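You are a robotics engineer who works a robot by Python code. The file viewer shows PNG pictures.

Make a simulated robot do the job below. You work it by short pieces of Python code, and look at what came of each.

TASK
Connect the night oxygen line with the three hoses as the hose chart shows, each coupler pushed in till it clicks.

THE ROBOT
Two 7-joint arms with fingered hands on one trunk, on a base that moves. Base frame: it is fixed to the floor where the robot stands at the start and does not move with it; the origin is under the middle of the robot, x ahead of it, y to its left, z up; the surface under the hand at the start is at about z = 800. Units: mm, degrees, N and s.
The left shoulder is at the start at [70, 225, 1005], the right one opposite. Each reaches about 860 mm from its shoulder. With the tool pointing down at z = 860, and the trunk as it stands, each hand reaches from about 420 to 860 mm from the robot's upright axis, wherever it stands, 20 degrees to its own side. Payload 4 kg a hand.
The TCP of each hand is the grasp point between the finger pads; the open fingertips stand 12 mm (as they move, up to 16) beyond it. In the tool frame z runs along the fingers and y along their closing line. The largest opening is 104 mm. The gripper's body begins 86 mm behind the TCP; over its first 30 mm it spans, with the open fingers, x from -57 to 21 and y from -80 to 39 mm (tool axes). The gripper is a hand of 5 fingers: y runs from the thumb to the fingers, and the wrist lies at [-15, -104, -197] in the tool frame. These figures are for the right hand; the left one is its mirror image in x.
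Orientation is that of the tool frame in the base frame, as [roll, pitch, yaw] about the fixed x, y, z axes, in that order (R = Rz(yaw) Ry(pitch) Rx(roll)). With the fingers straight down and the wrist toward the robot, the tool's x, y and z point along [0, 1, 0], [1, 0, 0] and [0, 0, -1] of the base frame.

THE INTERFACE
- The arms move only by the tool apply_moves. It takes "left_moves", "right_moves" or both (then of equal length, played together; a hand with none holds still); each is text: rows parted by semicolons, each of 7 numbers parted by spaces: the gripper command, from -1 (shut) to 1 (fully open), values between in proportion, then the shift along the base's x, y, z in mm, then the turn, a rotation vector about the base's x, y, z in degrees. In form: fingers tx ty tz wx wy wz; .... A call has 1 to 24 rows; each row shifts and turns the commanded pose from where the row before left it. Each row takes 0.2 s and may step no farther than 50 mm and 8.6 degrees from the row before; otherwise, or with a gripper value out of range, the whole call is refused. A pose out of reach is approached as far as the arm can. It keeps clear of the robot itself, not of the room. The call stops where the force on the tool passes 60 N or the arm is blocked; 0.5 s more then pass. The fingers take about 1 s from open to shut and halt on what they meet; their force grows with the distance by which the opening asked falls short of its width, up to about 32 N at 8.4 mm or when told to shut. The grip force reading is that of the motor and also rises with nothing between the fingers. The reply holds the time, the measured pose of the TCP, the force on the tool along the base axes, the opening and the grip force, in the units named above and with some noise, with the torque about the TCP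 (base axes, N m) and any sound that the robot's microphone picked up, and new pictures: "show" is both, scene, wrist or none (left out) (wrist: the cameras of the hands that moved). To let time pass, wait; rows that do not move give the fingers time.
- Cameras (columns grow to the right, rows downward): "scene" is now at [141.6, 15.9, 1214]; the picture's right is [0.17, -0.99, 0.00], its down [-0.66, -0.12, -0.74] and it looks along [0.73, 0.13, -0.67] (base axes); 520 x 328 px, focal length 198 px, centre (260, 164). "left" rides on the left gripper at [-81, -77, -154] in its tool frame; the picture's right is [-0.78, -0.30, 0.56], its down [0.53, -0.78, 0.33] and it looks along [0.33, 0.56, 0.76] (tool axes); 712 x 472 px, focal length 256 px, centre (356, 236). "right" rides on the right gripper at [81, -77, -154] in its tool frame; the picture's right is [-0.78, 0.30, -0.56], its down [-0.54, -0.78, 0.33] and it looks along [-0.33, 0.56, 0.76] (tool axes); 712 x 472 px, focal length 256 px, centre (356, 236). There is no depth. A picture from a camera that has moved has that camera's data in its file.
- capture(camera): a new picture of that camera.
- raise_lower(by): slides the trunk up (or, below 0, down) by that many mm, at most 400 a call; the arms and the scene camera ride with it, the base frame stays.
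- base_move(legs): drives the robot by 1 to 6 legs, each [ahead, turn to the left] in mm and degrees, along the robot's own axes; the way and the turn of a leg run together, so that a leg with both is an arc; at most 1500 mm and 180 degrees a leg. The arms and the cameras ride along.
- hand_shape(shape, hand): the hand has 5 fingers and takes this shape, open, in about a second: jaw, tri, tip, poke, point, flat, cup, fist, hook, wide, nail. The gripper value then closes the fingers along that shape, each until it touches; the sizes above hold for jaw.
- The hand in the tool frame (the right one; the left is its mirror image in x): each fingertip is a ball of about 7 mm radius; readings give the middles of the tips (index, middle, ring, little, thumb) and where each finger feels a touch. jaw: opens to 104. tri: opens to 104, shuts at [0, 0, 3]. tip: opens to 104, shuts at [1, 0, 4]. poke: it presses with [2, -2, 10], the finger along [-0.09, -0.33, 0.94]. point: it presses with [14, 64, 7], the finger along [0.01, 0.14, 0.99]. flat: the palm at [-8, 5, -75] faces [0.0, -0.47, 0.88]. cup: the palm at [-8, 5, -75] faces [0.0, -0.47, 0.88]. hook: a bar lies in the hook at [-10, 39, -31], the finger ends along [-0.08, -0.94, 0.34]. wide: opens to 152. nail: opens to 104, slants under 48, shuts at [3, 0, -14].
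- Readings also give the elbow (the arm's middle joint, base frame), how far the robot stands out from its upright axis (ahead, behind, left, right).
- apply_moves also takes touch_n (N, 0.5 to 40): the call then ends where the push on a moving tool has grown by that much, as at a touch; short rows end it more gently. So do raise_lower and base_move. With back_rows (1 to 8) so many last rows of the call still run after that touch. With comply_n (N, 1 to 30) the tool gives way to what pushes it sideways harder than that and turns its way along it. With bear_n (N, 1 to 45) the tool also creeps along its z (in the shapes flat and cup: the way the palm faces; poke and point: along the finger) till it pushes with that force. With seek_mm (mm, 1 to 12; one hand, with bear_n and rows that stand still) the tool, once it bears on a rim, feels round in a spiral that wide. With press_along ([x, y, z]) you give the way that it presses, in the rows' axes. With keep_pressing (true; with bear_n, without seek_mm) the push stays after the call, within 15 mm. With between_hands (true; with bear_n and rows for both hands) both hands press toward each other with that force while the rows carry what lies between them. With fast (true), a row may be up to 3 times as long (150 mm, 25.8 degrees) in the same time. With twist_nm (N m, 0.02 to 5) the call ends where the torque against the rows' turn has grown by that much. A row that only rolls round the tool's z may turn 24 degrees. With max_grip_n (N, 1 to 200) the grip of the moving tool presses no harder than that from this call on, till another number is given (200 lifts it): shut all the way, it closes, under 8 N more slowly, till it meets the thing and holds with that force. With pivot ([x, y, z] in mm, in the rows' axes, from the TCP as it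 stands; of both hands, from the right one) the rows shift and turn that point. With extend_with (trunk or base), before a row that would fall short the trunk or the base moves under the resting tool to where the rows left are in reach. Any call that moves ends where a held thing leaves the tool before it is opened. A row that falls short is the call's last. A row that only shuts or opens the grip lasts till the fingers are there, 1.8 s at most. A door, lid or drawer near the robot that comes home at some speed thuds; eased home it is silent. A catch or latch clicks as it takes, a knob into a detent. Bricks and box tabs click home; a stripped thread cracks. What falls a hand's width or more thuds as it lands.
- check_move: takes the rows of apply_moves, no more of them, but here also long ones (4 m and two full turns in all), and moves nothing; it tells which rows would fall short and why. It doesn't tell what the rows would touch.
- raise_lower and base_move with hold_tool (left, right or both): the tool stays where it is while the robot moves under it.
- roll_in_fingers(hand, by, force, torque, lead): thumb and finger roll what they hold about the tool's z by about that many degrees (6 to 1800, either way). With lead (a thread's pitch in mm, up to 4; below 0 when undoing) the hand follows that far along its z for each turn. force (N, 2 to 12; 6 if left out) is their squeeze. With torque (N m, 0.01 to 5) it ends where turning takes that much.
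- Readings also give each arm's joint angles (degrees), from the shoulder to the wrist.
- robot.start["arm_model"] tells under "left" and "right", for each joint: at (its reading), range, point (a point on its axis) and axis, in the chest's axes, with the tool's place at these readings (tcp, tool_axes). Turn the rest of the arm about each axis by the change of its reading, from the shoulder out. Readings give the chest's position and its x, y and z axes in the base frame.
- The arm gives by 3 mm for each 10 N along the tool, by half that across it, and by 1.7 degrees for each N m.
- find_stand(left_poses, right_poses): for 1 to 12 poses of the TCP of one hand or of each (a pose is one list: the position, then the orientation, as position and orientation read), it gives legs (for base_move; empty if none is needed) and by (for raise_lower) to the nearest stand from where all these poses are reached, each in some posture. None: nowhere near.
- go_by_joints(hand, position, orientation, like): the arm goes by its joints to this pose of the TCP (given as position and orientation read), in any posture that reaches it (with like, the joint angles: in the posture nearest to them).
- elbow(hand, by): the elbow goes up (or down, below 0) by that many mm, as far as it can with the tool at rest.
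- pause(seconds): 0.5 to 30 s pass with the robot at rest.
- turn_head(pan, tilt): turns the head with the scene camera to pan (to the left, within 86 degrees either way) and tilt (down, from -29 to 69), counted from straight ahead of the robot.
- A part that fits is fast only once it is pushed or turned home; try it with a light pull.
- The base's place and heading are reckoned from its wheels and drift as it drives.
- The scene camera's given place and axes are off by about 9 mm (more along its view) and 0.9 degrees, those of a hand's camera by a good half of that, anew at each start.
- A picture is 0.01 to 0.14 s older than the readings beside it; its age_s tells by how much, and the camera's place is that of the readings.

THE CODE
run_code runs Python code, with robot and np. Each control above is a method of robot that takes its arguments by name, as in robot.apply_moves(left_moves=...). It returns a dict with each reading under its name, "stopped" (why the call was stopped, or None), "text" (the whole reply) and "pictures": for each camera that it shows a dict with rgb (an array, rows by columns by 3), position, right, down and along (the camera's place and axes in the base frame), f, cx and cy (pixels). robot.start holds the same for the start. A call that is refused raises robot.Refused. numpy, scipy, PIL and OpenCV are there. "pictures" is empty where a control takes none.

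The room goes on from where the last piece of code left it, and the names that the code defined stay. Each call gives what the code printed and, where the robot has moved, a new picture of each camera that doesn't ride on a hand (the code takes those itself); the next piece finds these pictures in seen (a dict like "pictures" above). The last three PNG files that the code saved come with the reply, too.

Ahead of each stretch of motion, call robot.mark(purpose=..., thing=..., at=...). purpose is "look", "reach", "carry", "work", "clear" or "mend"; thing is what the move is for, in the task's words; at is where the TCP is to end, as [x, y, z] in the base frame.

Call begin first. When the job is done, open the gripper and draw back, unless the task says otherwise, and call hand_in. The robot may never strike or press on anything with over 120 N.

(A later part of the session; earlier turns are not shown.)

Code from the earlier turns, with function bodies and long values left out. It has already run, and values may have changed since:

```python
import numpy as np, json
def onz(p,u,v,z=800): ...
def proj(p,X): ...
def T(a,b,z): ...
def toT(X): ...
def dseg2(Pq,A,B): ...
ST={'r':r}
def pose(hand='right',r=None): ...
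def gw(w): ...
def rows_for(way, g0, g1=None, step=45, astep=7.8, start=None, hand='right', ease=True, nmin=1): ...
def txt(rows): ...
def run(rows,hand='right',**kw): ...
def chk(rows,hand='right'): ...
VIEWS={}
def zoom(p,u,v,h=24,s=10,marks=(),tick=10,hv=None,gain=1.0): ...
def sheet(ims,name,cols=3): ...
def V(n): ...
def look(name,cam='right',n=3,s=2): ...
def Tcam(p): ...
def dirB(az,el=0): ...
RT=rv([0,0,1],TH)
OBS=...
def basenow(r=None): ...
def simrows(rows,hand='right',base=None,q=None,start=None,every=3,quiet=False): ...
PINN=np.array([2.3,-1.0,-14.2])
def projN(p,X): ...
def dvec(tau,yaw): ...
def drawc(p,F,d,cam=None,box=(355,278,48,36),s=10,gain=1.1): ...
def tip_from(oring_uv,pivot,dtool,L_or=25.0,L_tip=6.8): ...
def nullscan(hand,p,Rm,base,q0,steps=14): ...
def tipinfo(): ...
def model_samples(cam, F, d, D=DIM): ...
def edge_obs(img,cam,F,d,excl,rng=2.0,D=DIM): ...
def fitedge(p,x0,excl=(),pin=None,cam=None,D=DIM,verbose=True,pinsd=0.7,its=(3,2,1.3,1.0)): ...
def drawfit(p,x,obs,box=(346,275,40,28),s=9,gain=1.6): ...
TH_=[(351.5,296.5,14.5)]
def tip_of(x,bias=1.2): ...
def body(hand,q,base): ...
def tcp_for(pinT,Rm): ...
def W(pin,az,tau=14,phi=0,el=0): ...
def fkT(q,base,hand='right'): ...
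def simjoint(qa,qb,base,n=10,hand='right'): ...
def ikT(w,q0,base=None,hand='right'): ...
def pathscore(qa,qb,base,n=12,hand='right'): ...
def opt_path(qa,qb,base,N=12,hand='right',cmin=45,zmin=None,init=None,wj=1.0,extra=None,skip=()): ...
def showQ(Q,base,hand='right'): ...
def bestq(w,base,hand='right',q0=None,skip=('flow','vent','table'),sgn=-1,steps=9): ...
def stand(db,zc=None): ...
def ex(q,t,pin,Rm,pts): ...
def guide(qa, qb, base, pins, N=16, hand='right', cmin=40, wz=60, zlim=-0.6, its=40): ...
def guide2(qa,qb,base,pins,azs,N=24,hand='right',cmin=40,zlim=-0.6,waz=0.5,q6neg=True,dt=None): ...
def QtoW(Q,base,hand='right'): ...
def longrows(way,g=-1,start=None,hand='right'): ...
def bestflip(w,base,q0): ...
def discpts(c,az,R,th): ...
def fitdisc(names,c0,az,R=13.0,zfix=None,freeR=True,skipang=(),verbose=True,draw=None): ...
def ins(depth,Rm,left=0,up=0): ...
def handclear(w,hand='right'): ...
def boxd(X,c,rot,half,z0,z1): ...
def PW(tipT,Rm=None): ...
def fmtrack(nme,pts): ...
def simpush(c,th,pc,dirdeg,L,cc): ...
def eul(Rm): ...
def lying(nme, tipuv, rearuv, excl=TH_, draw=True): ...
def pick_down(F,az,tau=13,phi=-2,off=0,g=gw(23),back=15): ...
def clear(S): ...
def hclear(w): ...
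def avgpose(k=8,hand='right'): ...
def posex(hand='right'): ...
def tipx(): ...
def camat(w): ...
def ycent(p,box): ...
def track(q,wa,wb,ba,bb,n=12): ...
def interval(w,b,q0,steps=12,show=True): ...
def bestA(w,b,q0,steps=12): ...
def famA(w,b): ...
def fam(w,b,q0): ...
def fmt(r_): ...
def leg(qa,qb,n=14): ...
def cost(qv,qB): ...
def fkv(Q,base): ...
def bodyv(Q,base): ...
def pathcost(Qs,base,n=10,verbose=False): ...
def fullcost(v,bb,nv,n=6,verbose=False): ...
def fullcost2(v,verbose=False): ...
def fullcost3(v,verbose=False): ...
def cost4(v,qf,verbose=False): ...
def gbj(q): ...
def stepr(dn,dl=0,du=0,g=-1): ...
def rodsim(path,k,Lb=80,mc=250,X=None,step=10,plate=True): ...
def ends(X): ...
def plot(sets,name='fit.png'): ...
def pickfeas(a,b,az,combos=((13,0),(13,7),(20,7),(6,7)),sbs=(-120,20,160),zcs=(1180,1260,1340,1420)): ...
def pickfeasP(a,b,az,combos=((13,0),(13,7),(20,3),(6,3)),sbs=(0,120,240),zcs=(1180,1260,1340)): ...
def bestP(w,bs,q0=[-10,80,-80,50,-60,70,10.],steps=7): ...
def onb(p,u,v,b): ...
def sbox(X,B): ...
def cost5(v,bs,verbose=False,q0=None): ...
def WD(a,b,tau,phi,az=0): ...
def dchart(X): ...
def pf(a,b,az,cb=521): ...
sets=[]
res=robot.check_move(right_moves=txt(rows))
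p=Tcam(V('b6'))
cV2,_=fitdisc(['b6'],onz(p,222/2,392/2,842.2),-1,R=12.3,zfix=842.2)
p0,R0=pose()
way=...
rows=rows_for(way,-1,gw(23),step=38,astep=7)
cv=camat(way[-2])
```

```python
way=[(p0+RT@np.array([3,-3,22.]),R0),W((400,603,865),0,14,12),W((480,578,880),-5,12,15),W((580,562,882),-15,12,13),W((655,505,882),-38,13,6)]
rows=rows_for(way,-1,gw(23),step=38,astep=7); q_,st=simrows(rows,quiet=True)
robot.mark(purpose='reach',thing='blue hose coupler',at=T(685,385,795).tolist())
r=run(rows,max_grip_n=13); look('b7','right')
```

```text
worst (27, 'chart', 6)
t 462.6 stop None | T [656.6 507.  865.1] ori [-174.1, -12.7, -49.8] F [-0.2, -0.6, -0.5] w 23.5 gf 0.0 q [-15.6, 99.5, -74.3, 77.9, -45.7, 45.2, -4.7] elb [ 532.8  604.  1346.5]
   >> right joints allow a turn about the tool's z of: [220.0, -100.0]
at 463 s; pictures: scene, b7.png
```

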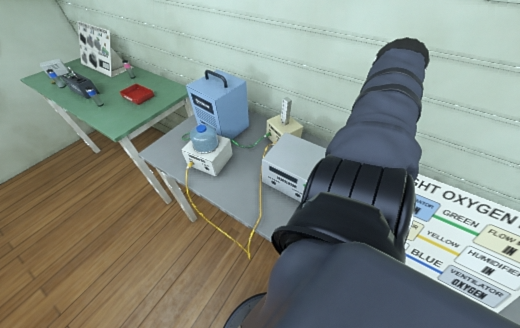

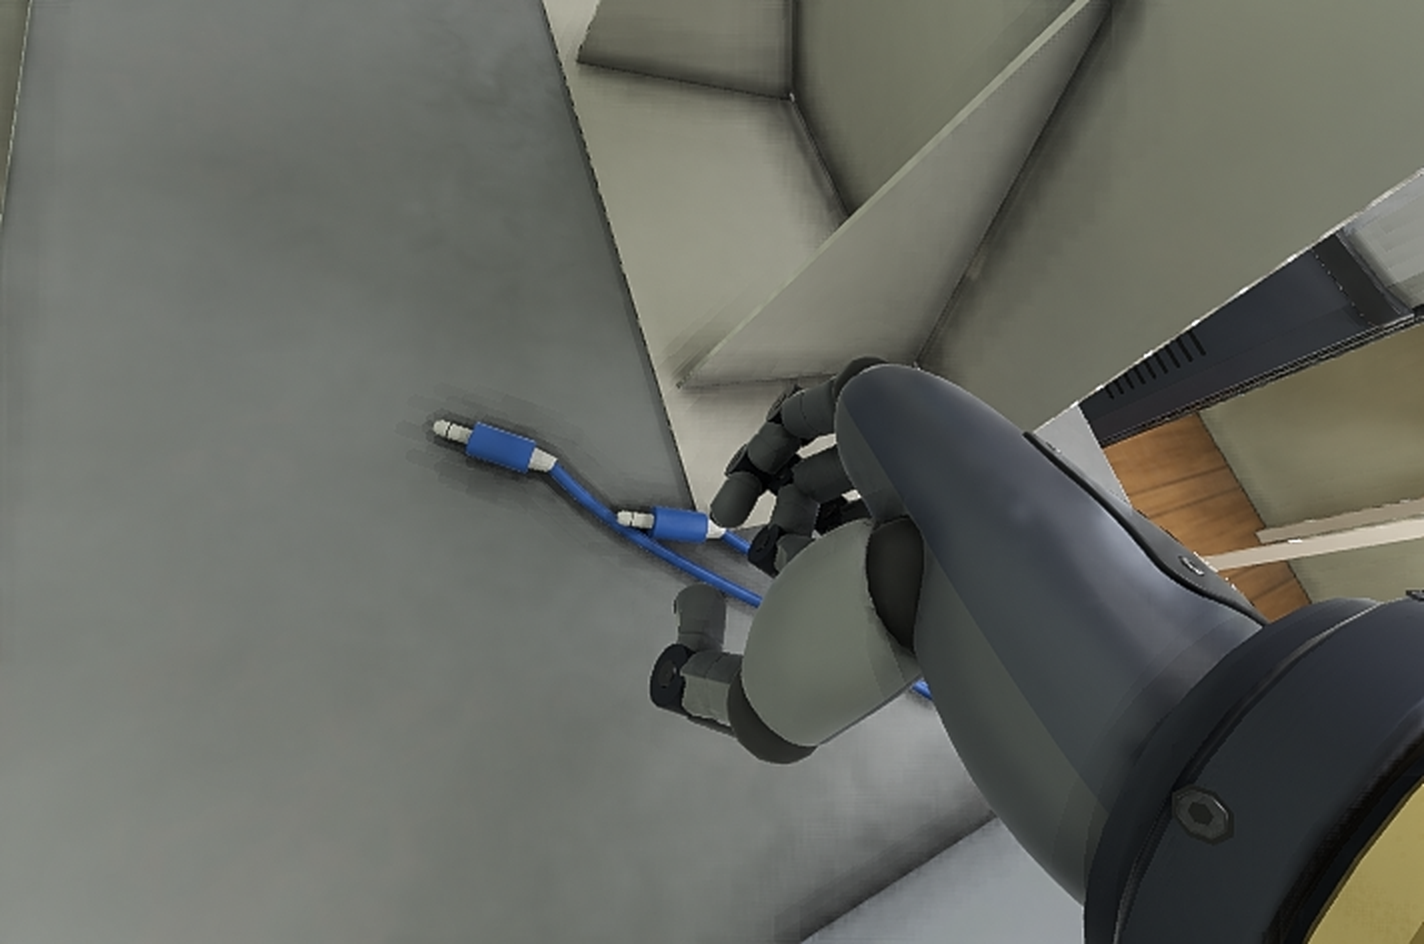

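```python
FL,azL=lying('b7',(617/2,518/2),(708/2,527/2),excl=[],draw=False)
F,az=lying('b7',(433/2,427/2),(532/2,456/2),excl=[])
pin=F-dirB(az)*15; print(pin,FL-dirB(azL)*15)
p=Tcam(V('b7')); print([np.round(onz(p,u/2,v/2,z)) for u,v,z in ((697,510,803),(678,385,804),(578,62,804))])
print(pf(pin[0],pin[1],az))
for tau,phi in ((13,0),(17,0),(17,3),(10,0)):
    w=W((pin[0],pin[1],808),az,tau,phi); q,e=ikT(w,ST['r']['right_joint angles']); S,pts=body('right',q,basenow()); print(tau,phi,np.round(q),round(e,4),{k:round(v) for k,v in clear(S).items() if v<60},np.argmin(dchart(S[:,:3])-S[:,3]))
```

```text
b7 F [650.  472.7 807.5] az -19.0 n 72 rms 0.36
b7 F [719.  419.4 807.5] az -30.0 n 74 rms 0.25
[706.1 426.8 807.5] [635.8 477.5 807.5]
[array([624., 471., 803.]), array([614., 401., 804.]), array([614., 150., 804.])]
(44, 6, 0, 1190, 'chart', 44, 32, [14, 100, -110, 65, -38, 54, -35])
13 0 [-17.  79. -77.  47. -47.  51. -22.] 0.0002 {'chart': 41} 31
17 0 [-18.  80. -74.  50. -54.  50. -14.] 0.0001 {'chart': 39} 31
17 3 [-18.  81. -76.  53. -51.  45. -15.] 0.0001 {'chart': 37} 31
10 0 [-16.  78. -78.  44. -42.  53. -28.] 0.0004 {'chart': 42} 32
at 463 s; pictures: fit.png
```

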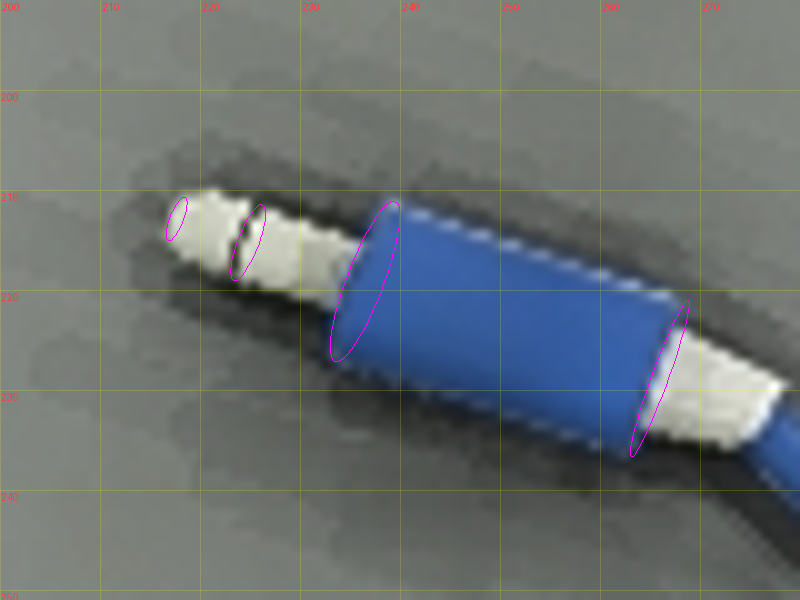

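```python
pin=F-dirB(az)*16.5
rows=rows_for([W((pin[0]-14,pin[1]+14,858),az-1,16,1),W((pin[0]-3,pin[1]+2,836),az,16,0)],gw(23),step=30); simrows(rows,quiet=True)
r=run(rows); look('b8','right'); p=Tcam(V('b8'))
F,az=lying('b8',projN(p,(F+dirB(az)*16.6)[None])[0],projN(p,(F-dirB(az)*26)[None])[0],excl=[])
```

```text
worst (45, 'chart', 4)
t 464.1 stop None | T [702.3 425.5 821.7] ori [-179.9, -16.0, -39.9] F [0.5, 0.0, -0.4] w 23.5 gf 0.1 q [-18.4, 85.6, -77.5, 57.7, -49.1, 46.6, -15.8] elb [ 532.9  577.1 1269.3]
   >> right joints allow a turn about the tool's z of: [230.0, -90.0]
b8 F [717.4 420.2 807.5] az -30.4 n 69 rms 0.39
at 464 s; pictures: scene, b8.png, fit.png
```

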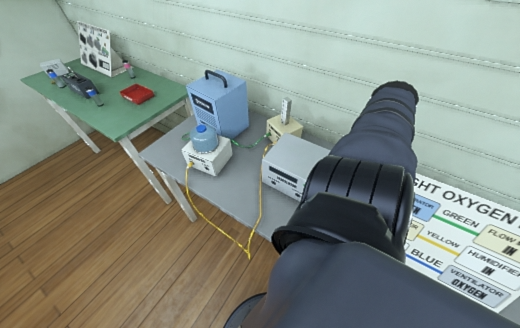

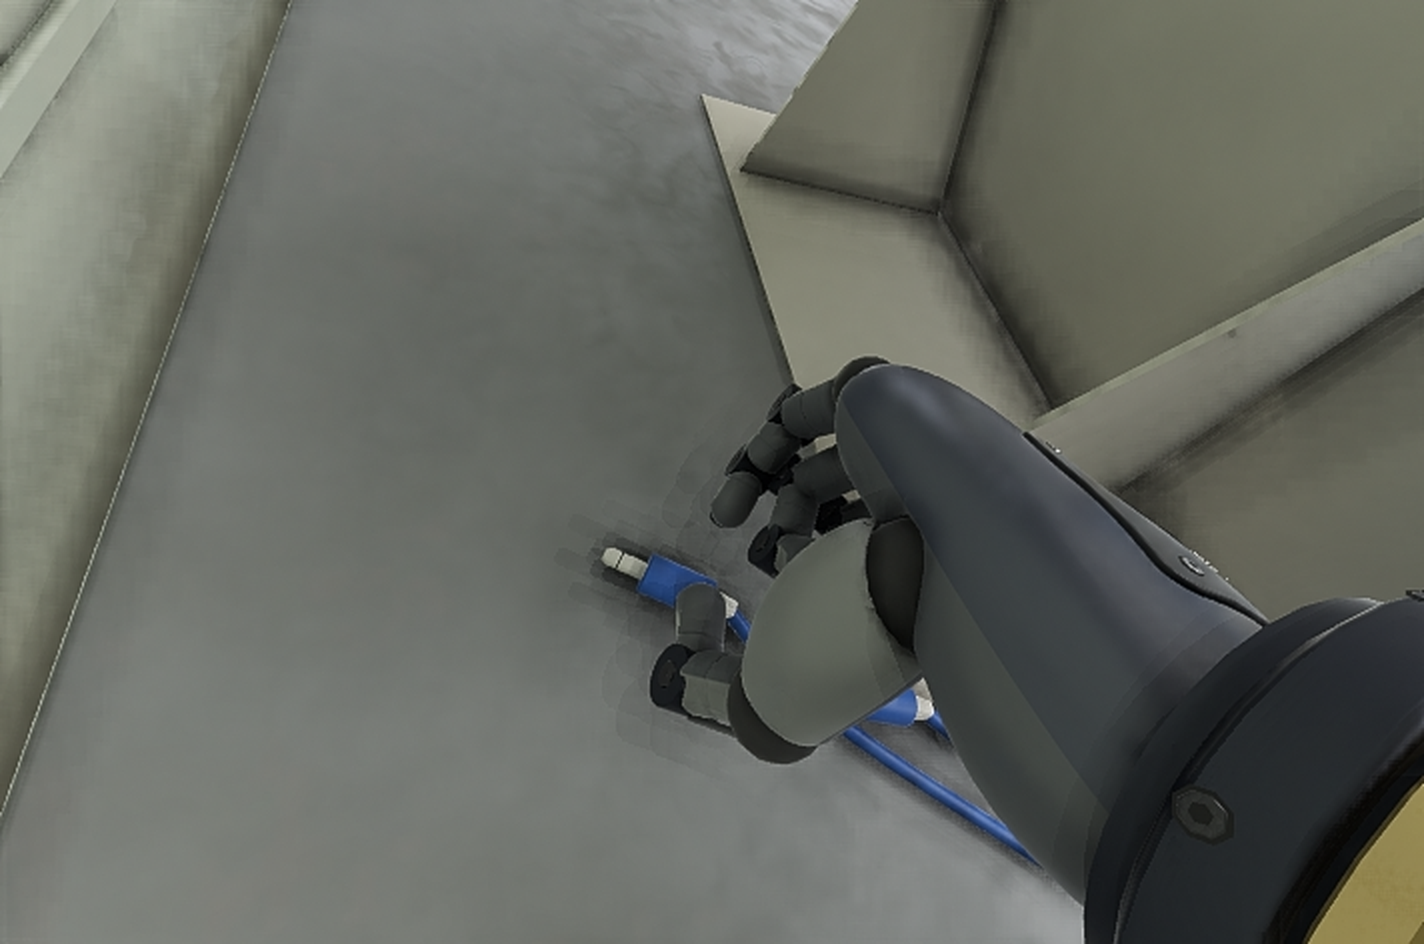

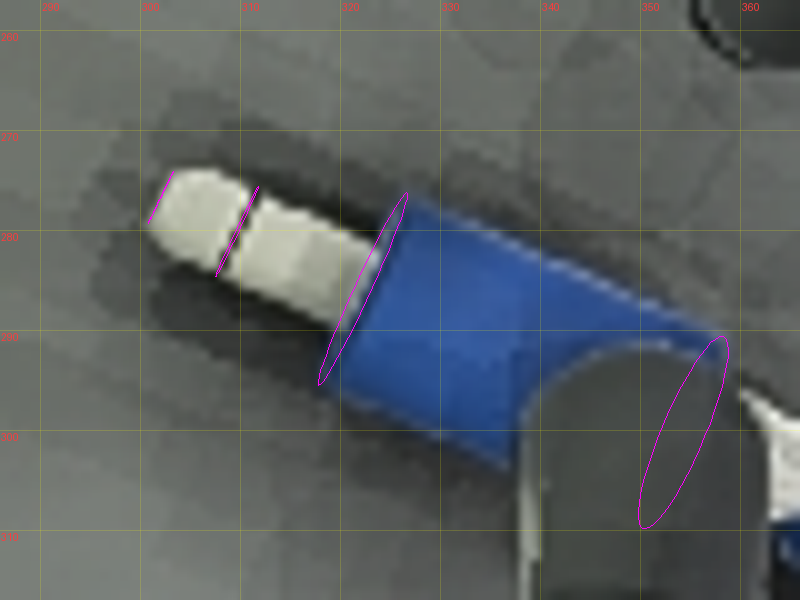

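```python
F=np.array([718.0,419.9,807.5]); az=-30.2
r=pick_down(F,az,16,-1,0,back=16); look('b9','right')
```

```text
t 466.7 stop stopped in row 9 (right hand): the force on the tool changed by as much as was asked; the commanded pose now lies on the row's line, as far along as the tool got | T [706.1 427.1 793.9] ori [178.9, -16.0, -39.6] F [-1.0, 0.4, 2.9] w 23.7 gf 0.1 q [-15.4, 78.9, -76.4, 48.4, -52.8, 51.2, -16.1] elb [ 524.7  573.4 1233.5]
   >> right joints allow a turn about the tool's z of: [40.0, -90.0] | stopped in row 9 (right hand): the force on the tool changed by as much as was asked; the commanded pose now lies on the row's line, as far along as the tool got
pinch [705.2 429.  808.2] want [704.2 427.9 807.5] [3.5, 18.5, -14.4] [1.9, -18.9, -14.6] [None, None, None, None, [-1.6, -21.2, -7.6]]
at 467 s; pictures: scene, b9.png
```

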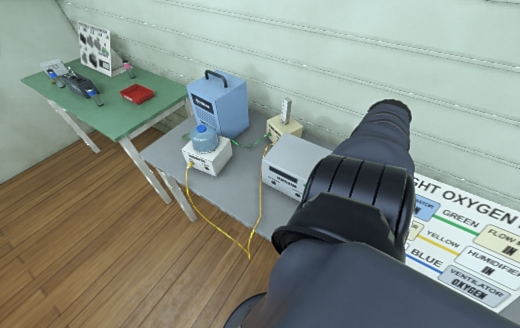

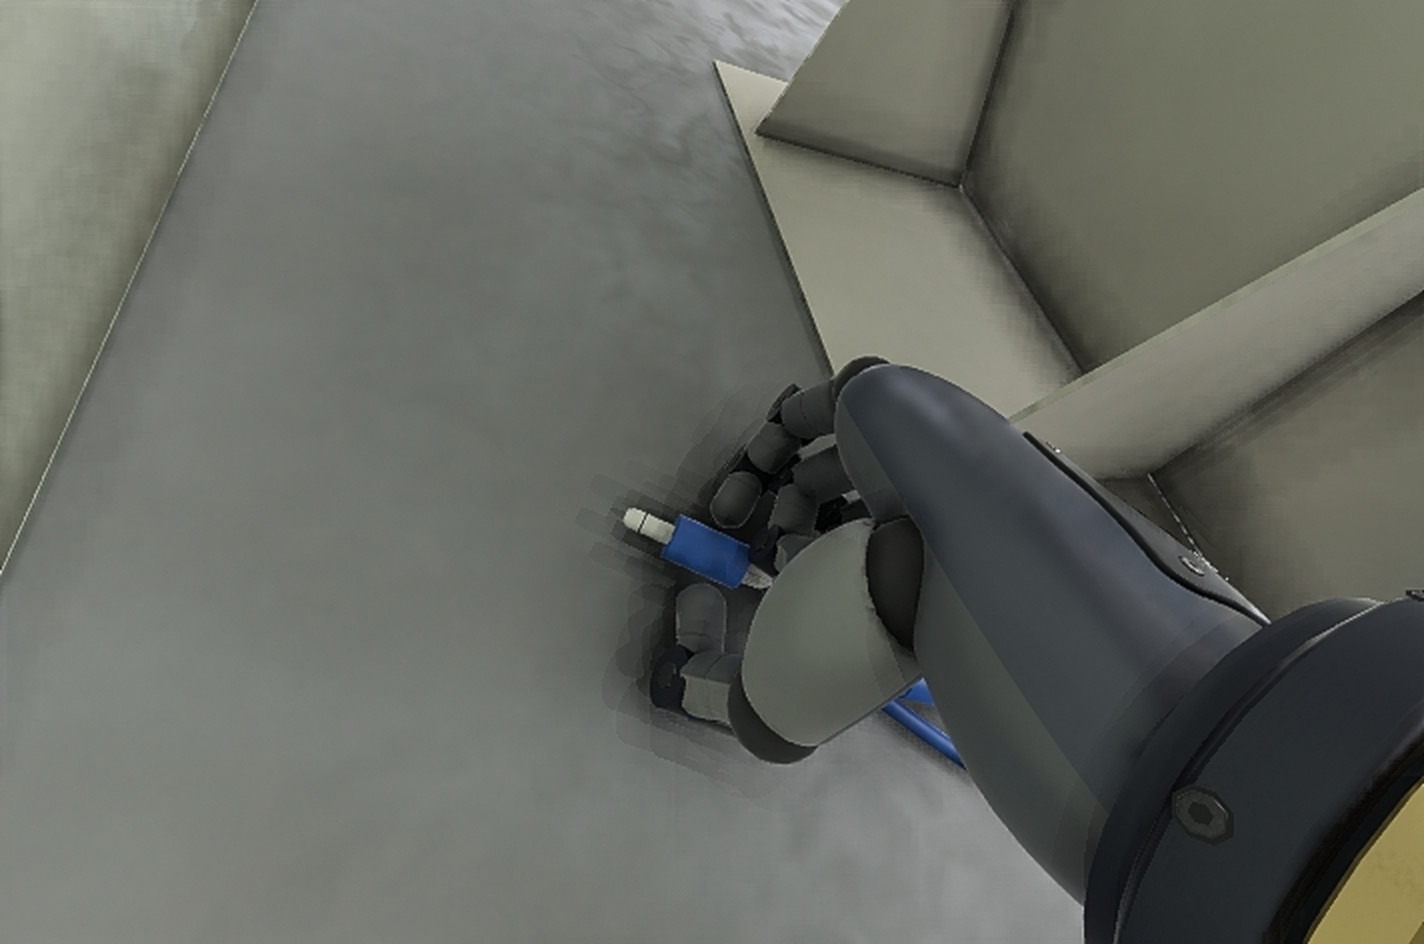

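```python
r=run([np.r_[-1,0,0,0,0,0,0]]*3,max_grip_n=13,bear_n=3,press_along=[0,0,-1]); print(r['right_fingertips'][0],r['right_fingertips'][4],r.get('right_touch'))
look('b10','right')
x=np.r_[np.array([3.5,-1,-14.5])+15*dvec(16,0),16,0]; x,obs=fitedge(VIEWS['b10'],x,TH_); xb10=x.copy(); print(tip_of(x))
p0,R0=pose()
way=[(p0+[0,0,22],R0),W((688,470,865),-28,16,3),W((645,530,890),-20,14,10),W((570,565,900),-10,14,14),W((480,582,900),-5,14,14),W((400,630,892),-2,16,6),W((374,712,880),-1,16,0)]
rows=rows_for(way,-1,step=30,astep=6); q_,st=simrows(rows,every=2); chk(rows+longrows([W((458,712,842),-1,16,0)],start=st))
```

```text
t 468.8 stop None | T [706.3 427.7 792.8] ori [178.9, -16.2, -39.5] F [-0.2, 0.3, 2.9] w 9.2 gf 12.8 q [-15.3, 78.7, -76.4, 48.4, -52.9, 51.2, -16.0] elb [ 526.   573.7 1230. ]
   >> right joints allow a turn about the tool's z of: [40.0, -90.0]
[3.2, 11.2, -13.4] [3.1, -13.2, -15.8] [[2.9, 7.3, -14.0], None, None, None, [2.3, -9.1, -14.7]]
F [18.5 -1.2 -9.8] tau 16.4 yaw -1.2 tip [34.5 -1.5 -5.1] n 68 rms 0.26 {'f': -0.13, 'r': 0.04, 'o': 0.09, 't': -0.9} axis@pinch [  3.5  -0.8 -14.3]
[34.8 -2.  -6.2]
1 [702.6 437.3 831. ] q [-17.  88. -77.  61. -52.  46. -13.] err 0.000 elb [ 534.  584. 1283.] chart 52
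3 [680.4 486.1 859.2] q [-16.  98. -76.  78. -58.  40.  -5.] err 0.000 elb [ 534.  601. 1338.] vent 67
5 [647.6 530.1 875.4] q [-17. 105. -73.  92. -68.  32.   5.] err 0.000 elb [ 528.  614. 1377.] vent 55
7 [599.5 557.7 884.2] q [-24. 110. -67. 106. -89.  26.  26.] err 0.000 elb [ 521.  634. 1399.] chart 39
9 [544.7 573.1 885.8] q [ -25.  111.  -63.  118. -114.   29.   50.] err 0.000 elb [ 519.  639. 1403.] chart 26
11 [488.3 582.3 885.8] q [ -22.  108.  -61.  127. -127.   40.   62.] err 0.000 elb [ 524.  629. 1389.] vent 28
13 [432.4 604.  882.7] q [ -21.   99.  -51.  132. -124.   61.   63.] err 0.000 elb [ 533.  612. 1340.] vent 34
15 [396.9 640.6 876.2] q [ -16.   84.  -42.  130. -119.   85.   58.] err 0.000 elb [ 531.  589. 1261.] vent 69
17 [379.2 693.9 868.2] q [  -5.   69.  -39.  122. -117.  103.   52.] err 0.000 elb [ 509.  593. 1184.] vent 87
18 [375.7 711.  865.7] q [  -1.   66.  -40.  119. -116.  107.   51.] err 0.000 elb [ 500.  601. 1166.] vent 86
worst (21, 'vent', 12)
20 rows: every row is in reach
right fingertips at the last pose, as now bent (base frame): [[572.0, 609.0, 841.0], [552.0, 627.0, 880.0], [535.0, 633.0, 882.0], [523.0, 636.0, 884.0], [576.0, 632.0, 843.0]]
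at 469 s; pictures: scene, b10.png
```

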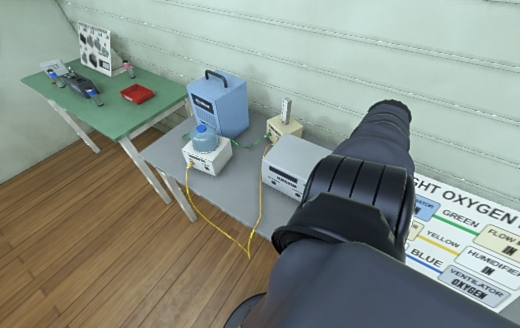

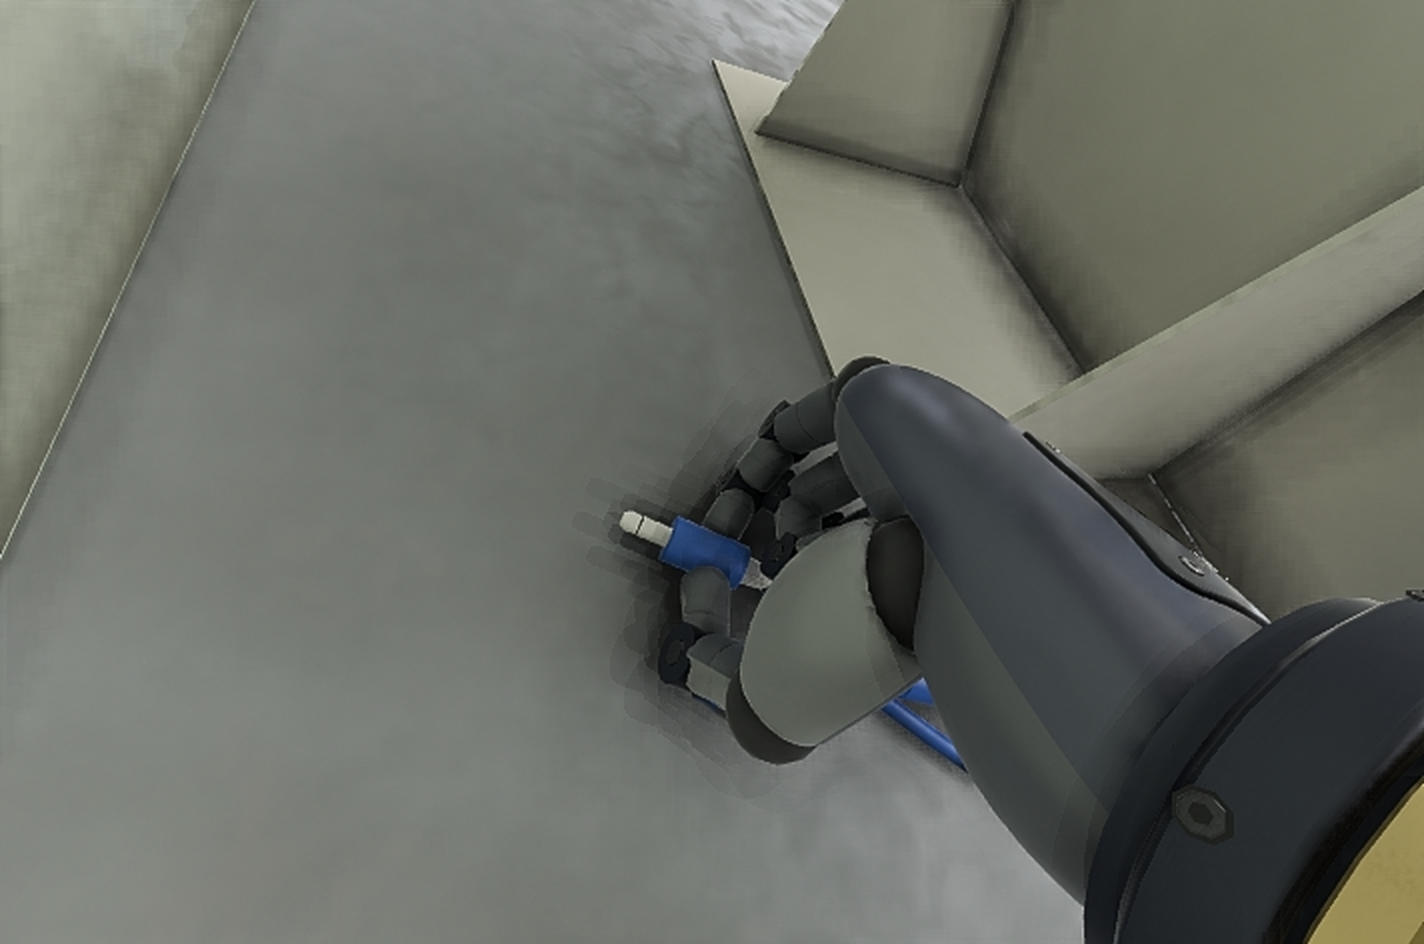

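```python
robot.mark(purpose='carry',thing='blue hose coupler to the ventilator OXYGEN port',at=T(458,712,828).tolist())
rows=rows_for(way[:5],-1,step=28,astep=6)
r=run(rows,max_grip_n=18); print(r['right_fingertips'][0],r['right_fingertips'][4],r.get('right_touch')); look('b11','right')
```

```text
t 471.8 stop None | T [481.6 584.4 884.9] ori [-165.7, -13.6, -18.6] F [-0.5, -0.5, 0.0] w 9.2 gf 8.0 q [-20.2, 107.2, -62.3, 128.2, -127.8, 41.9, 63.1] elb [ 527.   626.9 1384.4]
   >> right joints allow a turn about the tool's z of: [30.0, -50.0]
[3.2, 11.2, -13.4] [2.9, -13.7, -14.7] [[3.1, 7.0, -13.9], None, None, None, [3.6, -7.9, -14.4]]
at 472 s; pictures: scene, b11.png
```

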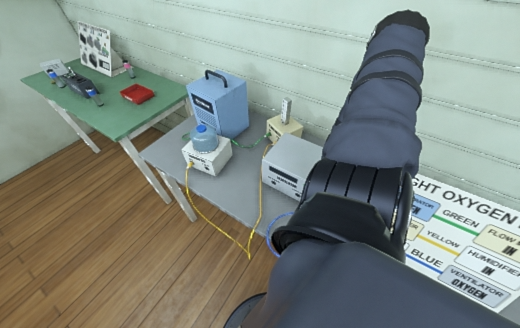

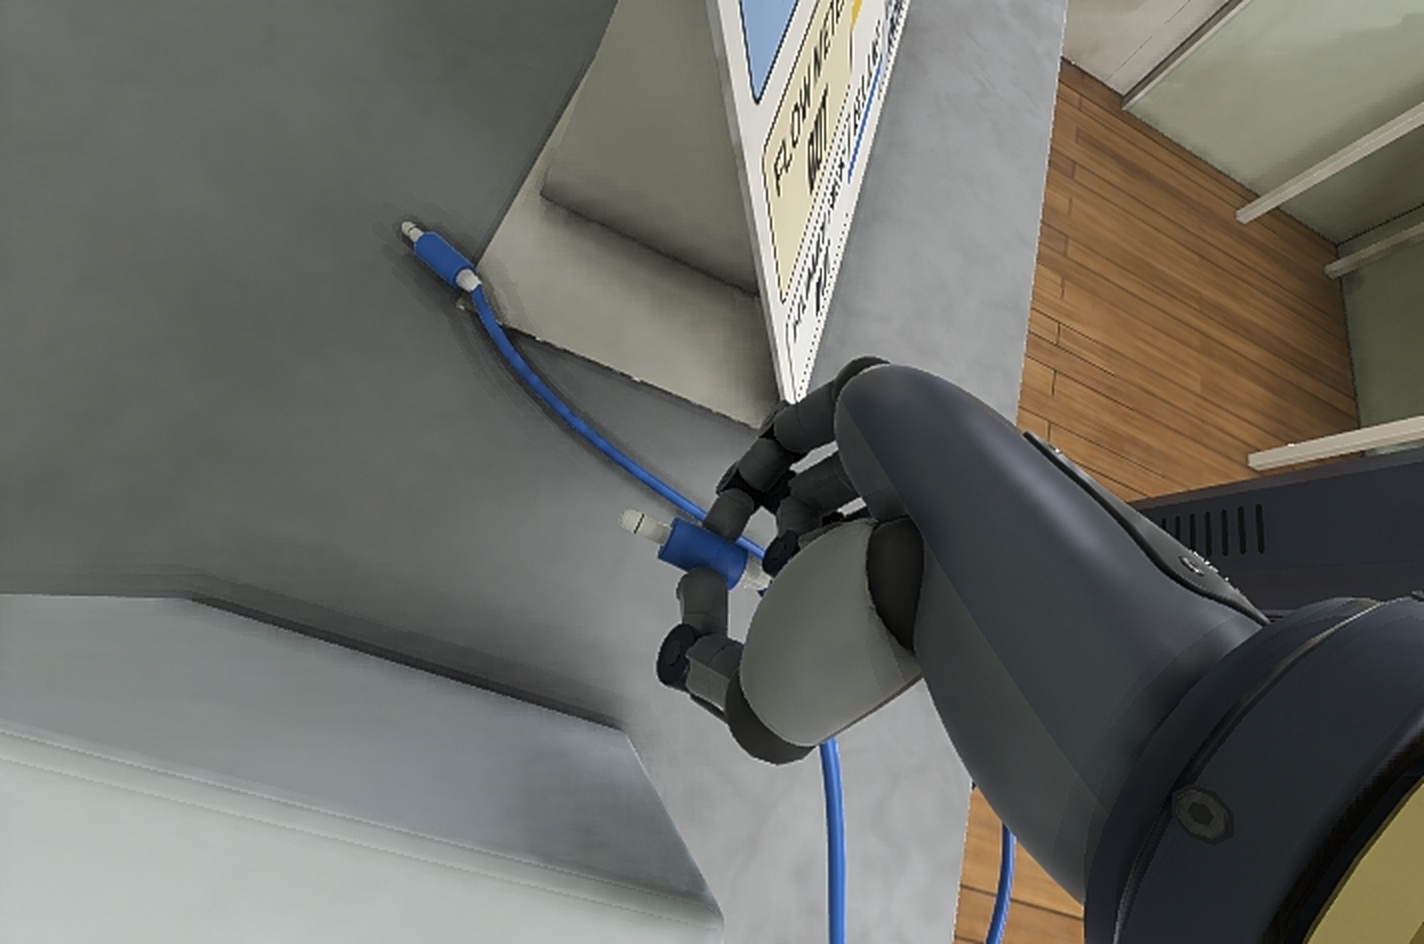

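```python
x,obs=fitedge(VIEWS['b11'],xb10,TH_); print(tip_of(x))
p=Tcam(V('b11')); print([np.round(onz(p,u/2,v/2,804)) for u,v in ((838,940),(828,745),(1010,830),(995,940),(700,510),(560,410),(478,290),(458,304),(960,900))])
look('b11s','scene'); ps=Tcam(V('b11s'))
sheet([drawc(VIEWS[k],xb10[:3],dvec(*xb10[3:]),box=(345,274,42,26),s=11,gain=g) for k,g in (('b10',1.3),('b11',1.3))]+[zoom(VIEWS['b11s'],272,230,40,11,hv=32)],'fit.png',2)
print([np.round(onz(ps,u,v,803)) for u,v in ((290,214),(275,219),(268,235),(272,250),(279,257))])
```

```text
F [18.3 -0.4 -8.2] tau 15.8 yaw 0.1 tip [34.3 -0.3 -3.7] n 64 rms 0.33 {'f': -0.13, 'r': 0.03, 'o': 0.26} axis@pinch [  3.5  -0.4 -12.4]
[34.6 -0.9 -4.7]
[array([348., 712., 804.]), array([372., 635., 804.]), array([258., 649., 804.]), array([261., 699., 804.]), array([471., 543., 804.]), array([557., 520., 804.]), array([618., 475., 804.]), array([623., 486., 804.]), array([285., 686., 804.])]
[array([404., 700., 803.]), array([356., 739., 803.]), array([289., 730., 803.]), array([252., 693., 803.]), array([245., 662., 803.])]
at 472 s; pictures: b11s.png, fit.png
```

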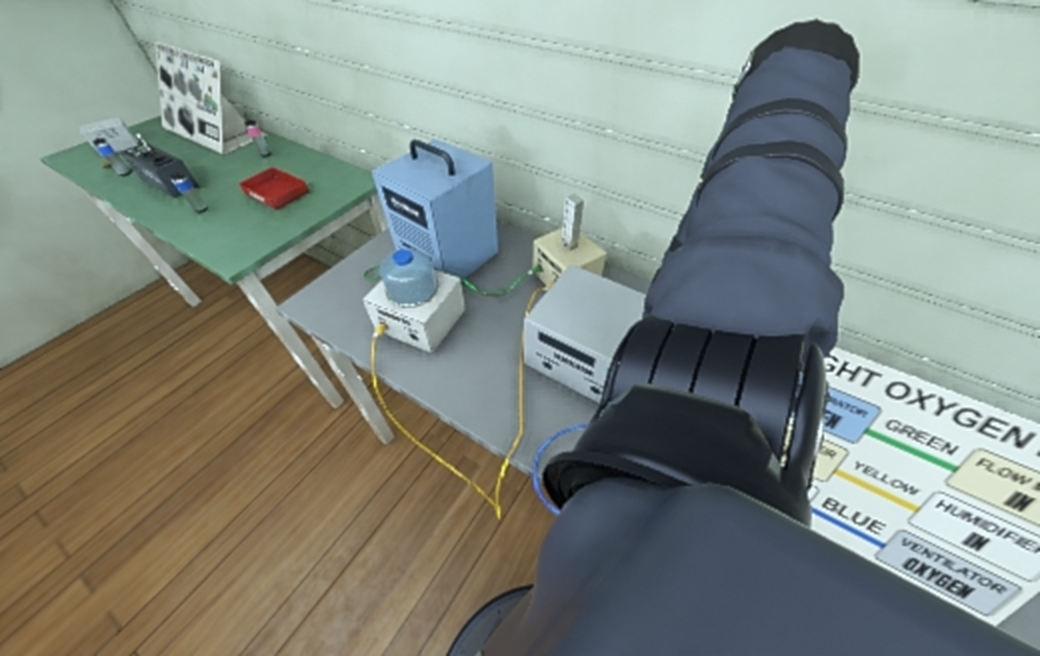

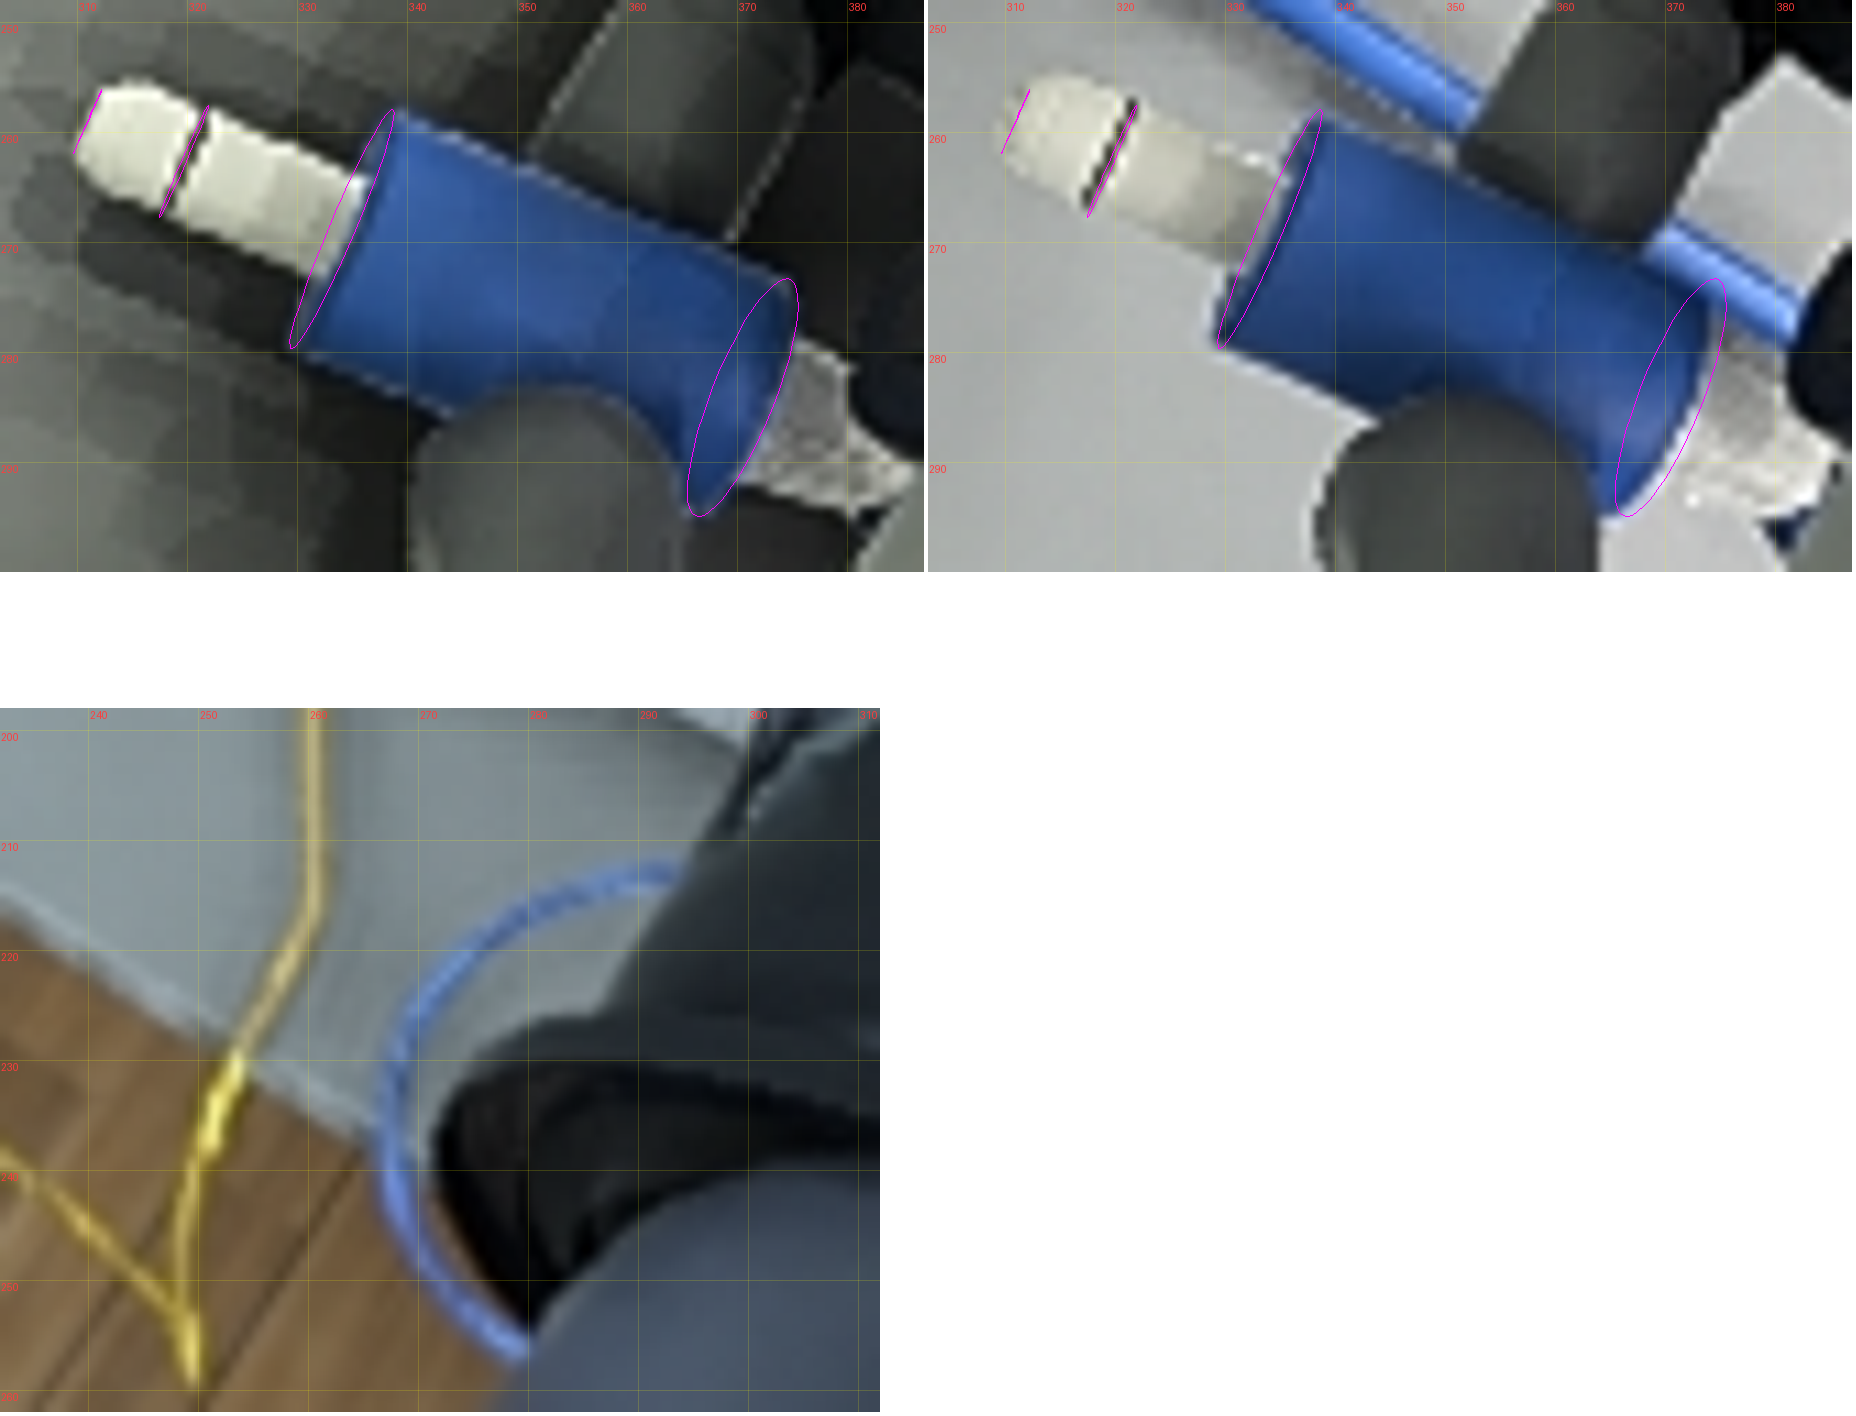

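```python
way=[W((425,608,893),-3,15,10),W((398,660,880),-2,16,4),W((398,712,862),-1,16,0)]
rows=rows_for(way,-1,step=22,astep=5); q_,st=simrows(rows,every=2)
r=run(rows); print(r['right_fingertips'][0],r['right_fingertips'][4],r.get('right_touch')); look('b12','right')
```

```text
1 [447.1 594.8 882.3] q [ -20.  102.  -57.  132. -127.   54.   64.] err 0.000 elb [ 532.  616. 1358.] vent 26
3 [417.9 620.3 876.2] q [ -17.   92.  -49.  131. -122.   70.   61.] err 0.000 elb [ 536.  600. 1308.] vent 47
5 [399.8 659.4 865.8] q [ -10.   80.  -43.  126. -118.   89.   55.] err 0.000 elb [ 527.  589. 1238.] vent 66
7 [397.8 699.5 852.1] q [  -3.   70.  -42.  117. -117.  100.   49.] err 0.000 elb [ 511.  597. 1187.] vent 65
8 [399.7 711.  847.7] q [  -1.   68.  -42.  114. -117.  102.   47.] err 0.000 elb [ 506.  602. 1176.] vent 59
worst (23, 'vent', 0)
t 474.3 stop None | T [399.  711.4 848.6] ori [179.8, -15.7, -10.9] F [0.4, 0.1, 0.0] w 9.2 gf 8.2 q [0.5, 68.7, -43.9, 114.2, -115.9, 101.1, 46.8] elb [ 506.6  604.1 1180. ]
   >> right joints allow a turn about the tool's z of: [330.0, -90.0]
[3.2, 11.2, -13.4] [2.9, -13.7, -14.7] [[2.9, 7.6, -14.3], None, None, None, [2.7, -7.8, -14.9]]
at 475 s; pictures: scene, b12.png
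```

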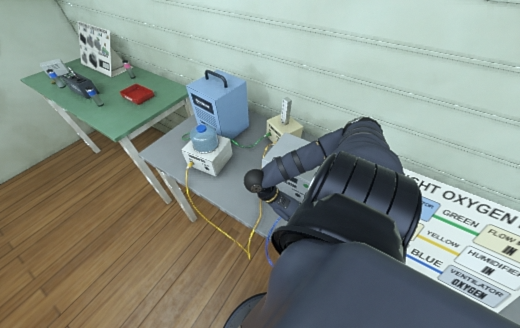

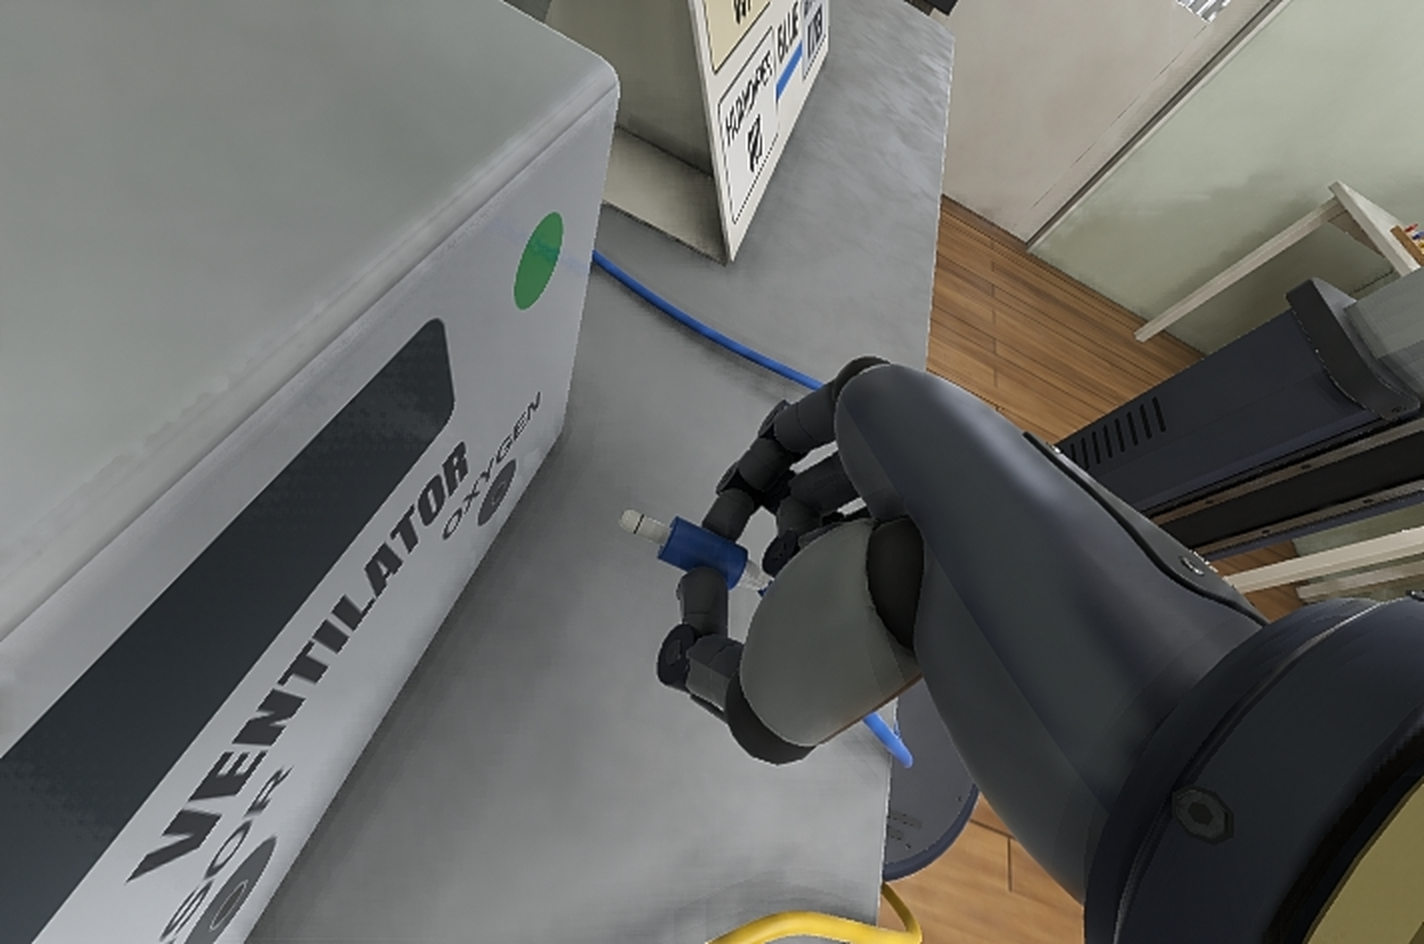

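```python
p=Tcam(V('b12'))
c3,_=fitdisc(['b12'],onz(p,497/2,493/2,842.2),-1,R=12.3,zfix=842.2); fitdisc(['b12'],c3,-1,R=12.35,freeR=False); fitdisc(['b6'],c3,-1,R=12.35,freeR=False); fitdisc(['b0'],c3,-1,R=12.35,freeR=False)
fitdisc(['b6','b12'],c3,-1,R=12.3); fitdisc(['b0','b6','b12'],c3,-1,R=12.3)
x,obs=fitedge(VIEWS['b12'],x,TH_); print(tip_of(x)); x2,_=fitedge(VIEWS['b12'],x,TH_,pin=np.array([3.0,-1.2,-14.0])); print(tip_of(x2))
print([np.round(onz(p,u/2,v/2,804)) for u,v in ((596,256),(700,330),(820,385))])
sheet([drawc(VIEWS[k],xb10[:3],dvec(*xb10[3:]),box=(345,274,42,26),s=11,gain=g) for k,g in (('b10',1.3),('b12',1.5))],'fit.png',2)
```

```text
['b12'] centre [471.9 710.1 842.2] R 12.41 n [48] rms 0.11 [array([248.9, 246.2])]
['b12'] centre [471.7 710.5 843.1] R 12.35 n [48] rms 0.11 [array([248.9, 246.2])]
['b6'] centre [473.  712.7 843.5] R 12.35 n [48] rms 0.12 [array([112.6, 196.1])]
['b0'] centre [473.9 709.5 840.7] R 12.35 n [48] rms 0.11 [array([239.9, 168.7])]
['b6', 'b12'] centre [471.3 711.2 844.7] R 12.22 n [9, 48] rms 0.28 [array([117.7, 194.4]), array([248.8, 246.3])]
['b0', 'b6', 'b12'] centre [471.1 713.2 846.1] R 12.09 n [48, 48, 39] rms 0.36 [array([240.2, 168.6]), array([112.6, 196.1]), array([247.7, 247.9])]
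F [18.4 -0.4 -8.2] tau 15.7 yaw 0.2 tip [34.3 -0.3 -3.7] n 63 rms 0.28 {'f': -0.17, 'r': 0.05, 'o': 0.26} axis@pinch [  3.5  -0.5 -12.3]
[34.6 -0.9 -4.7]
F [18.6 -0.7 -8.6] tau 16.0 yaw 0.4 tip [34.6 -0.5 -4.1] n 65 rms 0.28 {'f': -0.18, 'r': 0.16, 'o': 0.1} axis@pinch [  3.5  -0.8 -13. ]
[34.9 -1.  -5.1]
[array([505., 536., 804.]), array([432., 553., 804.]), array([353., 549., 804.])]
at 475 s; pictures: fit.png
```

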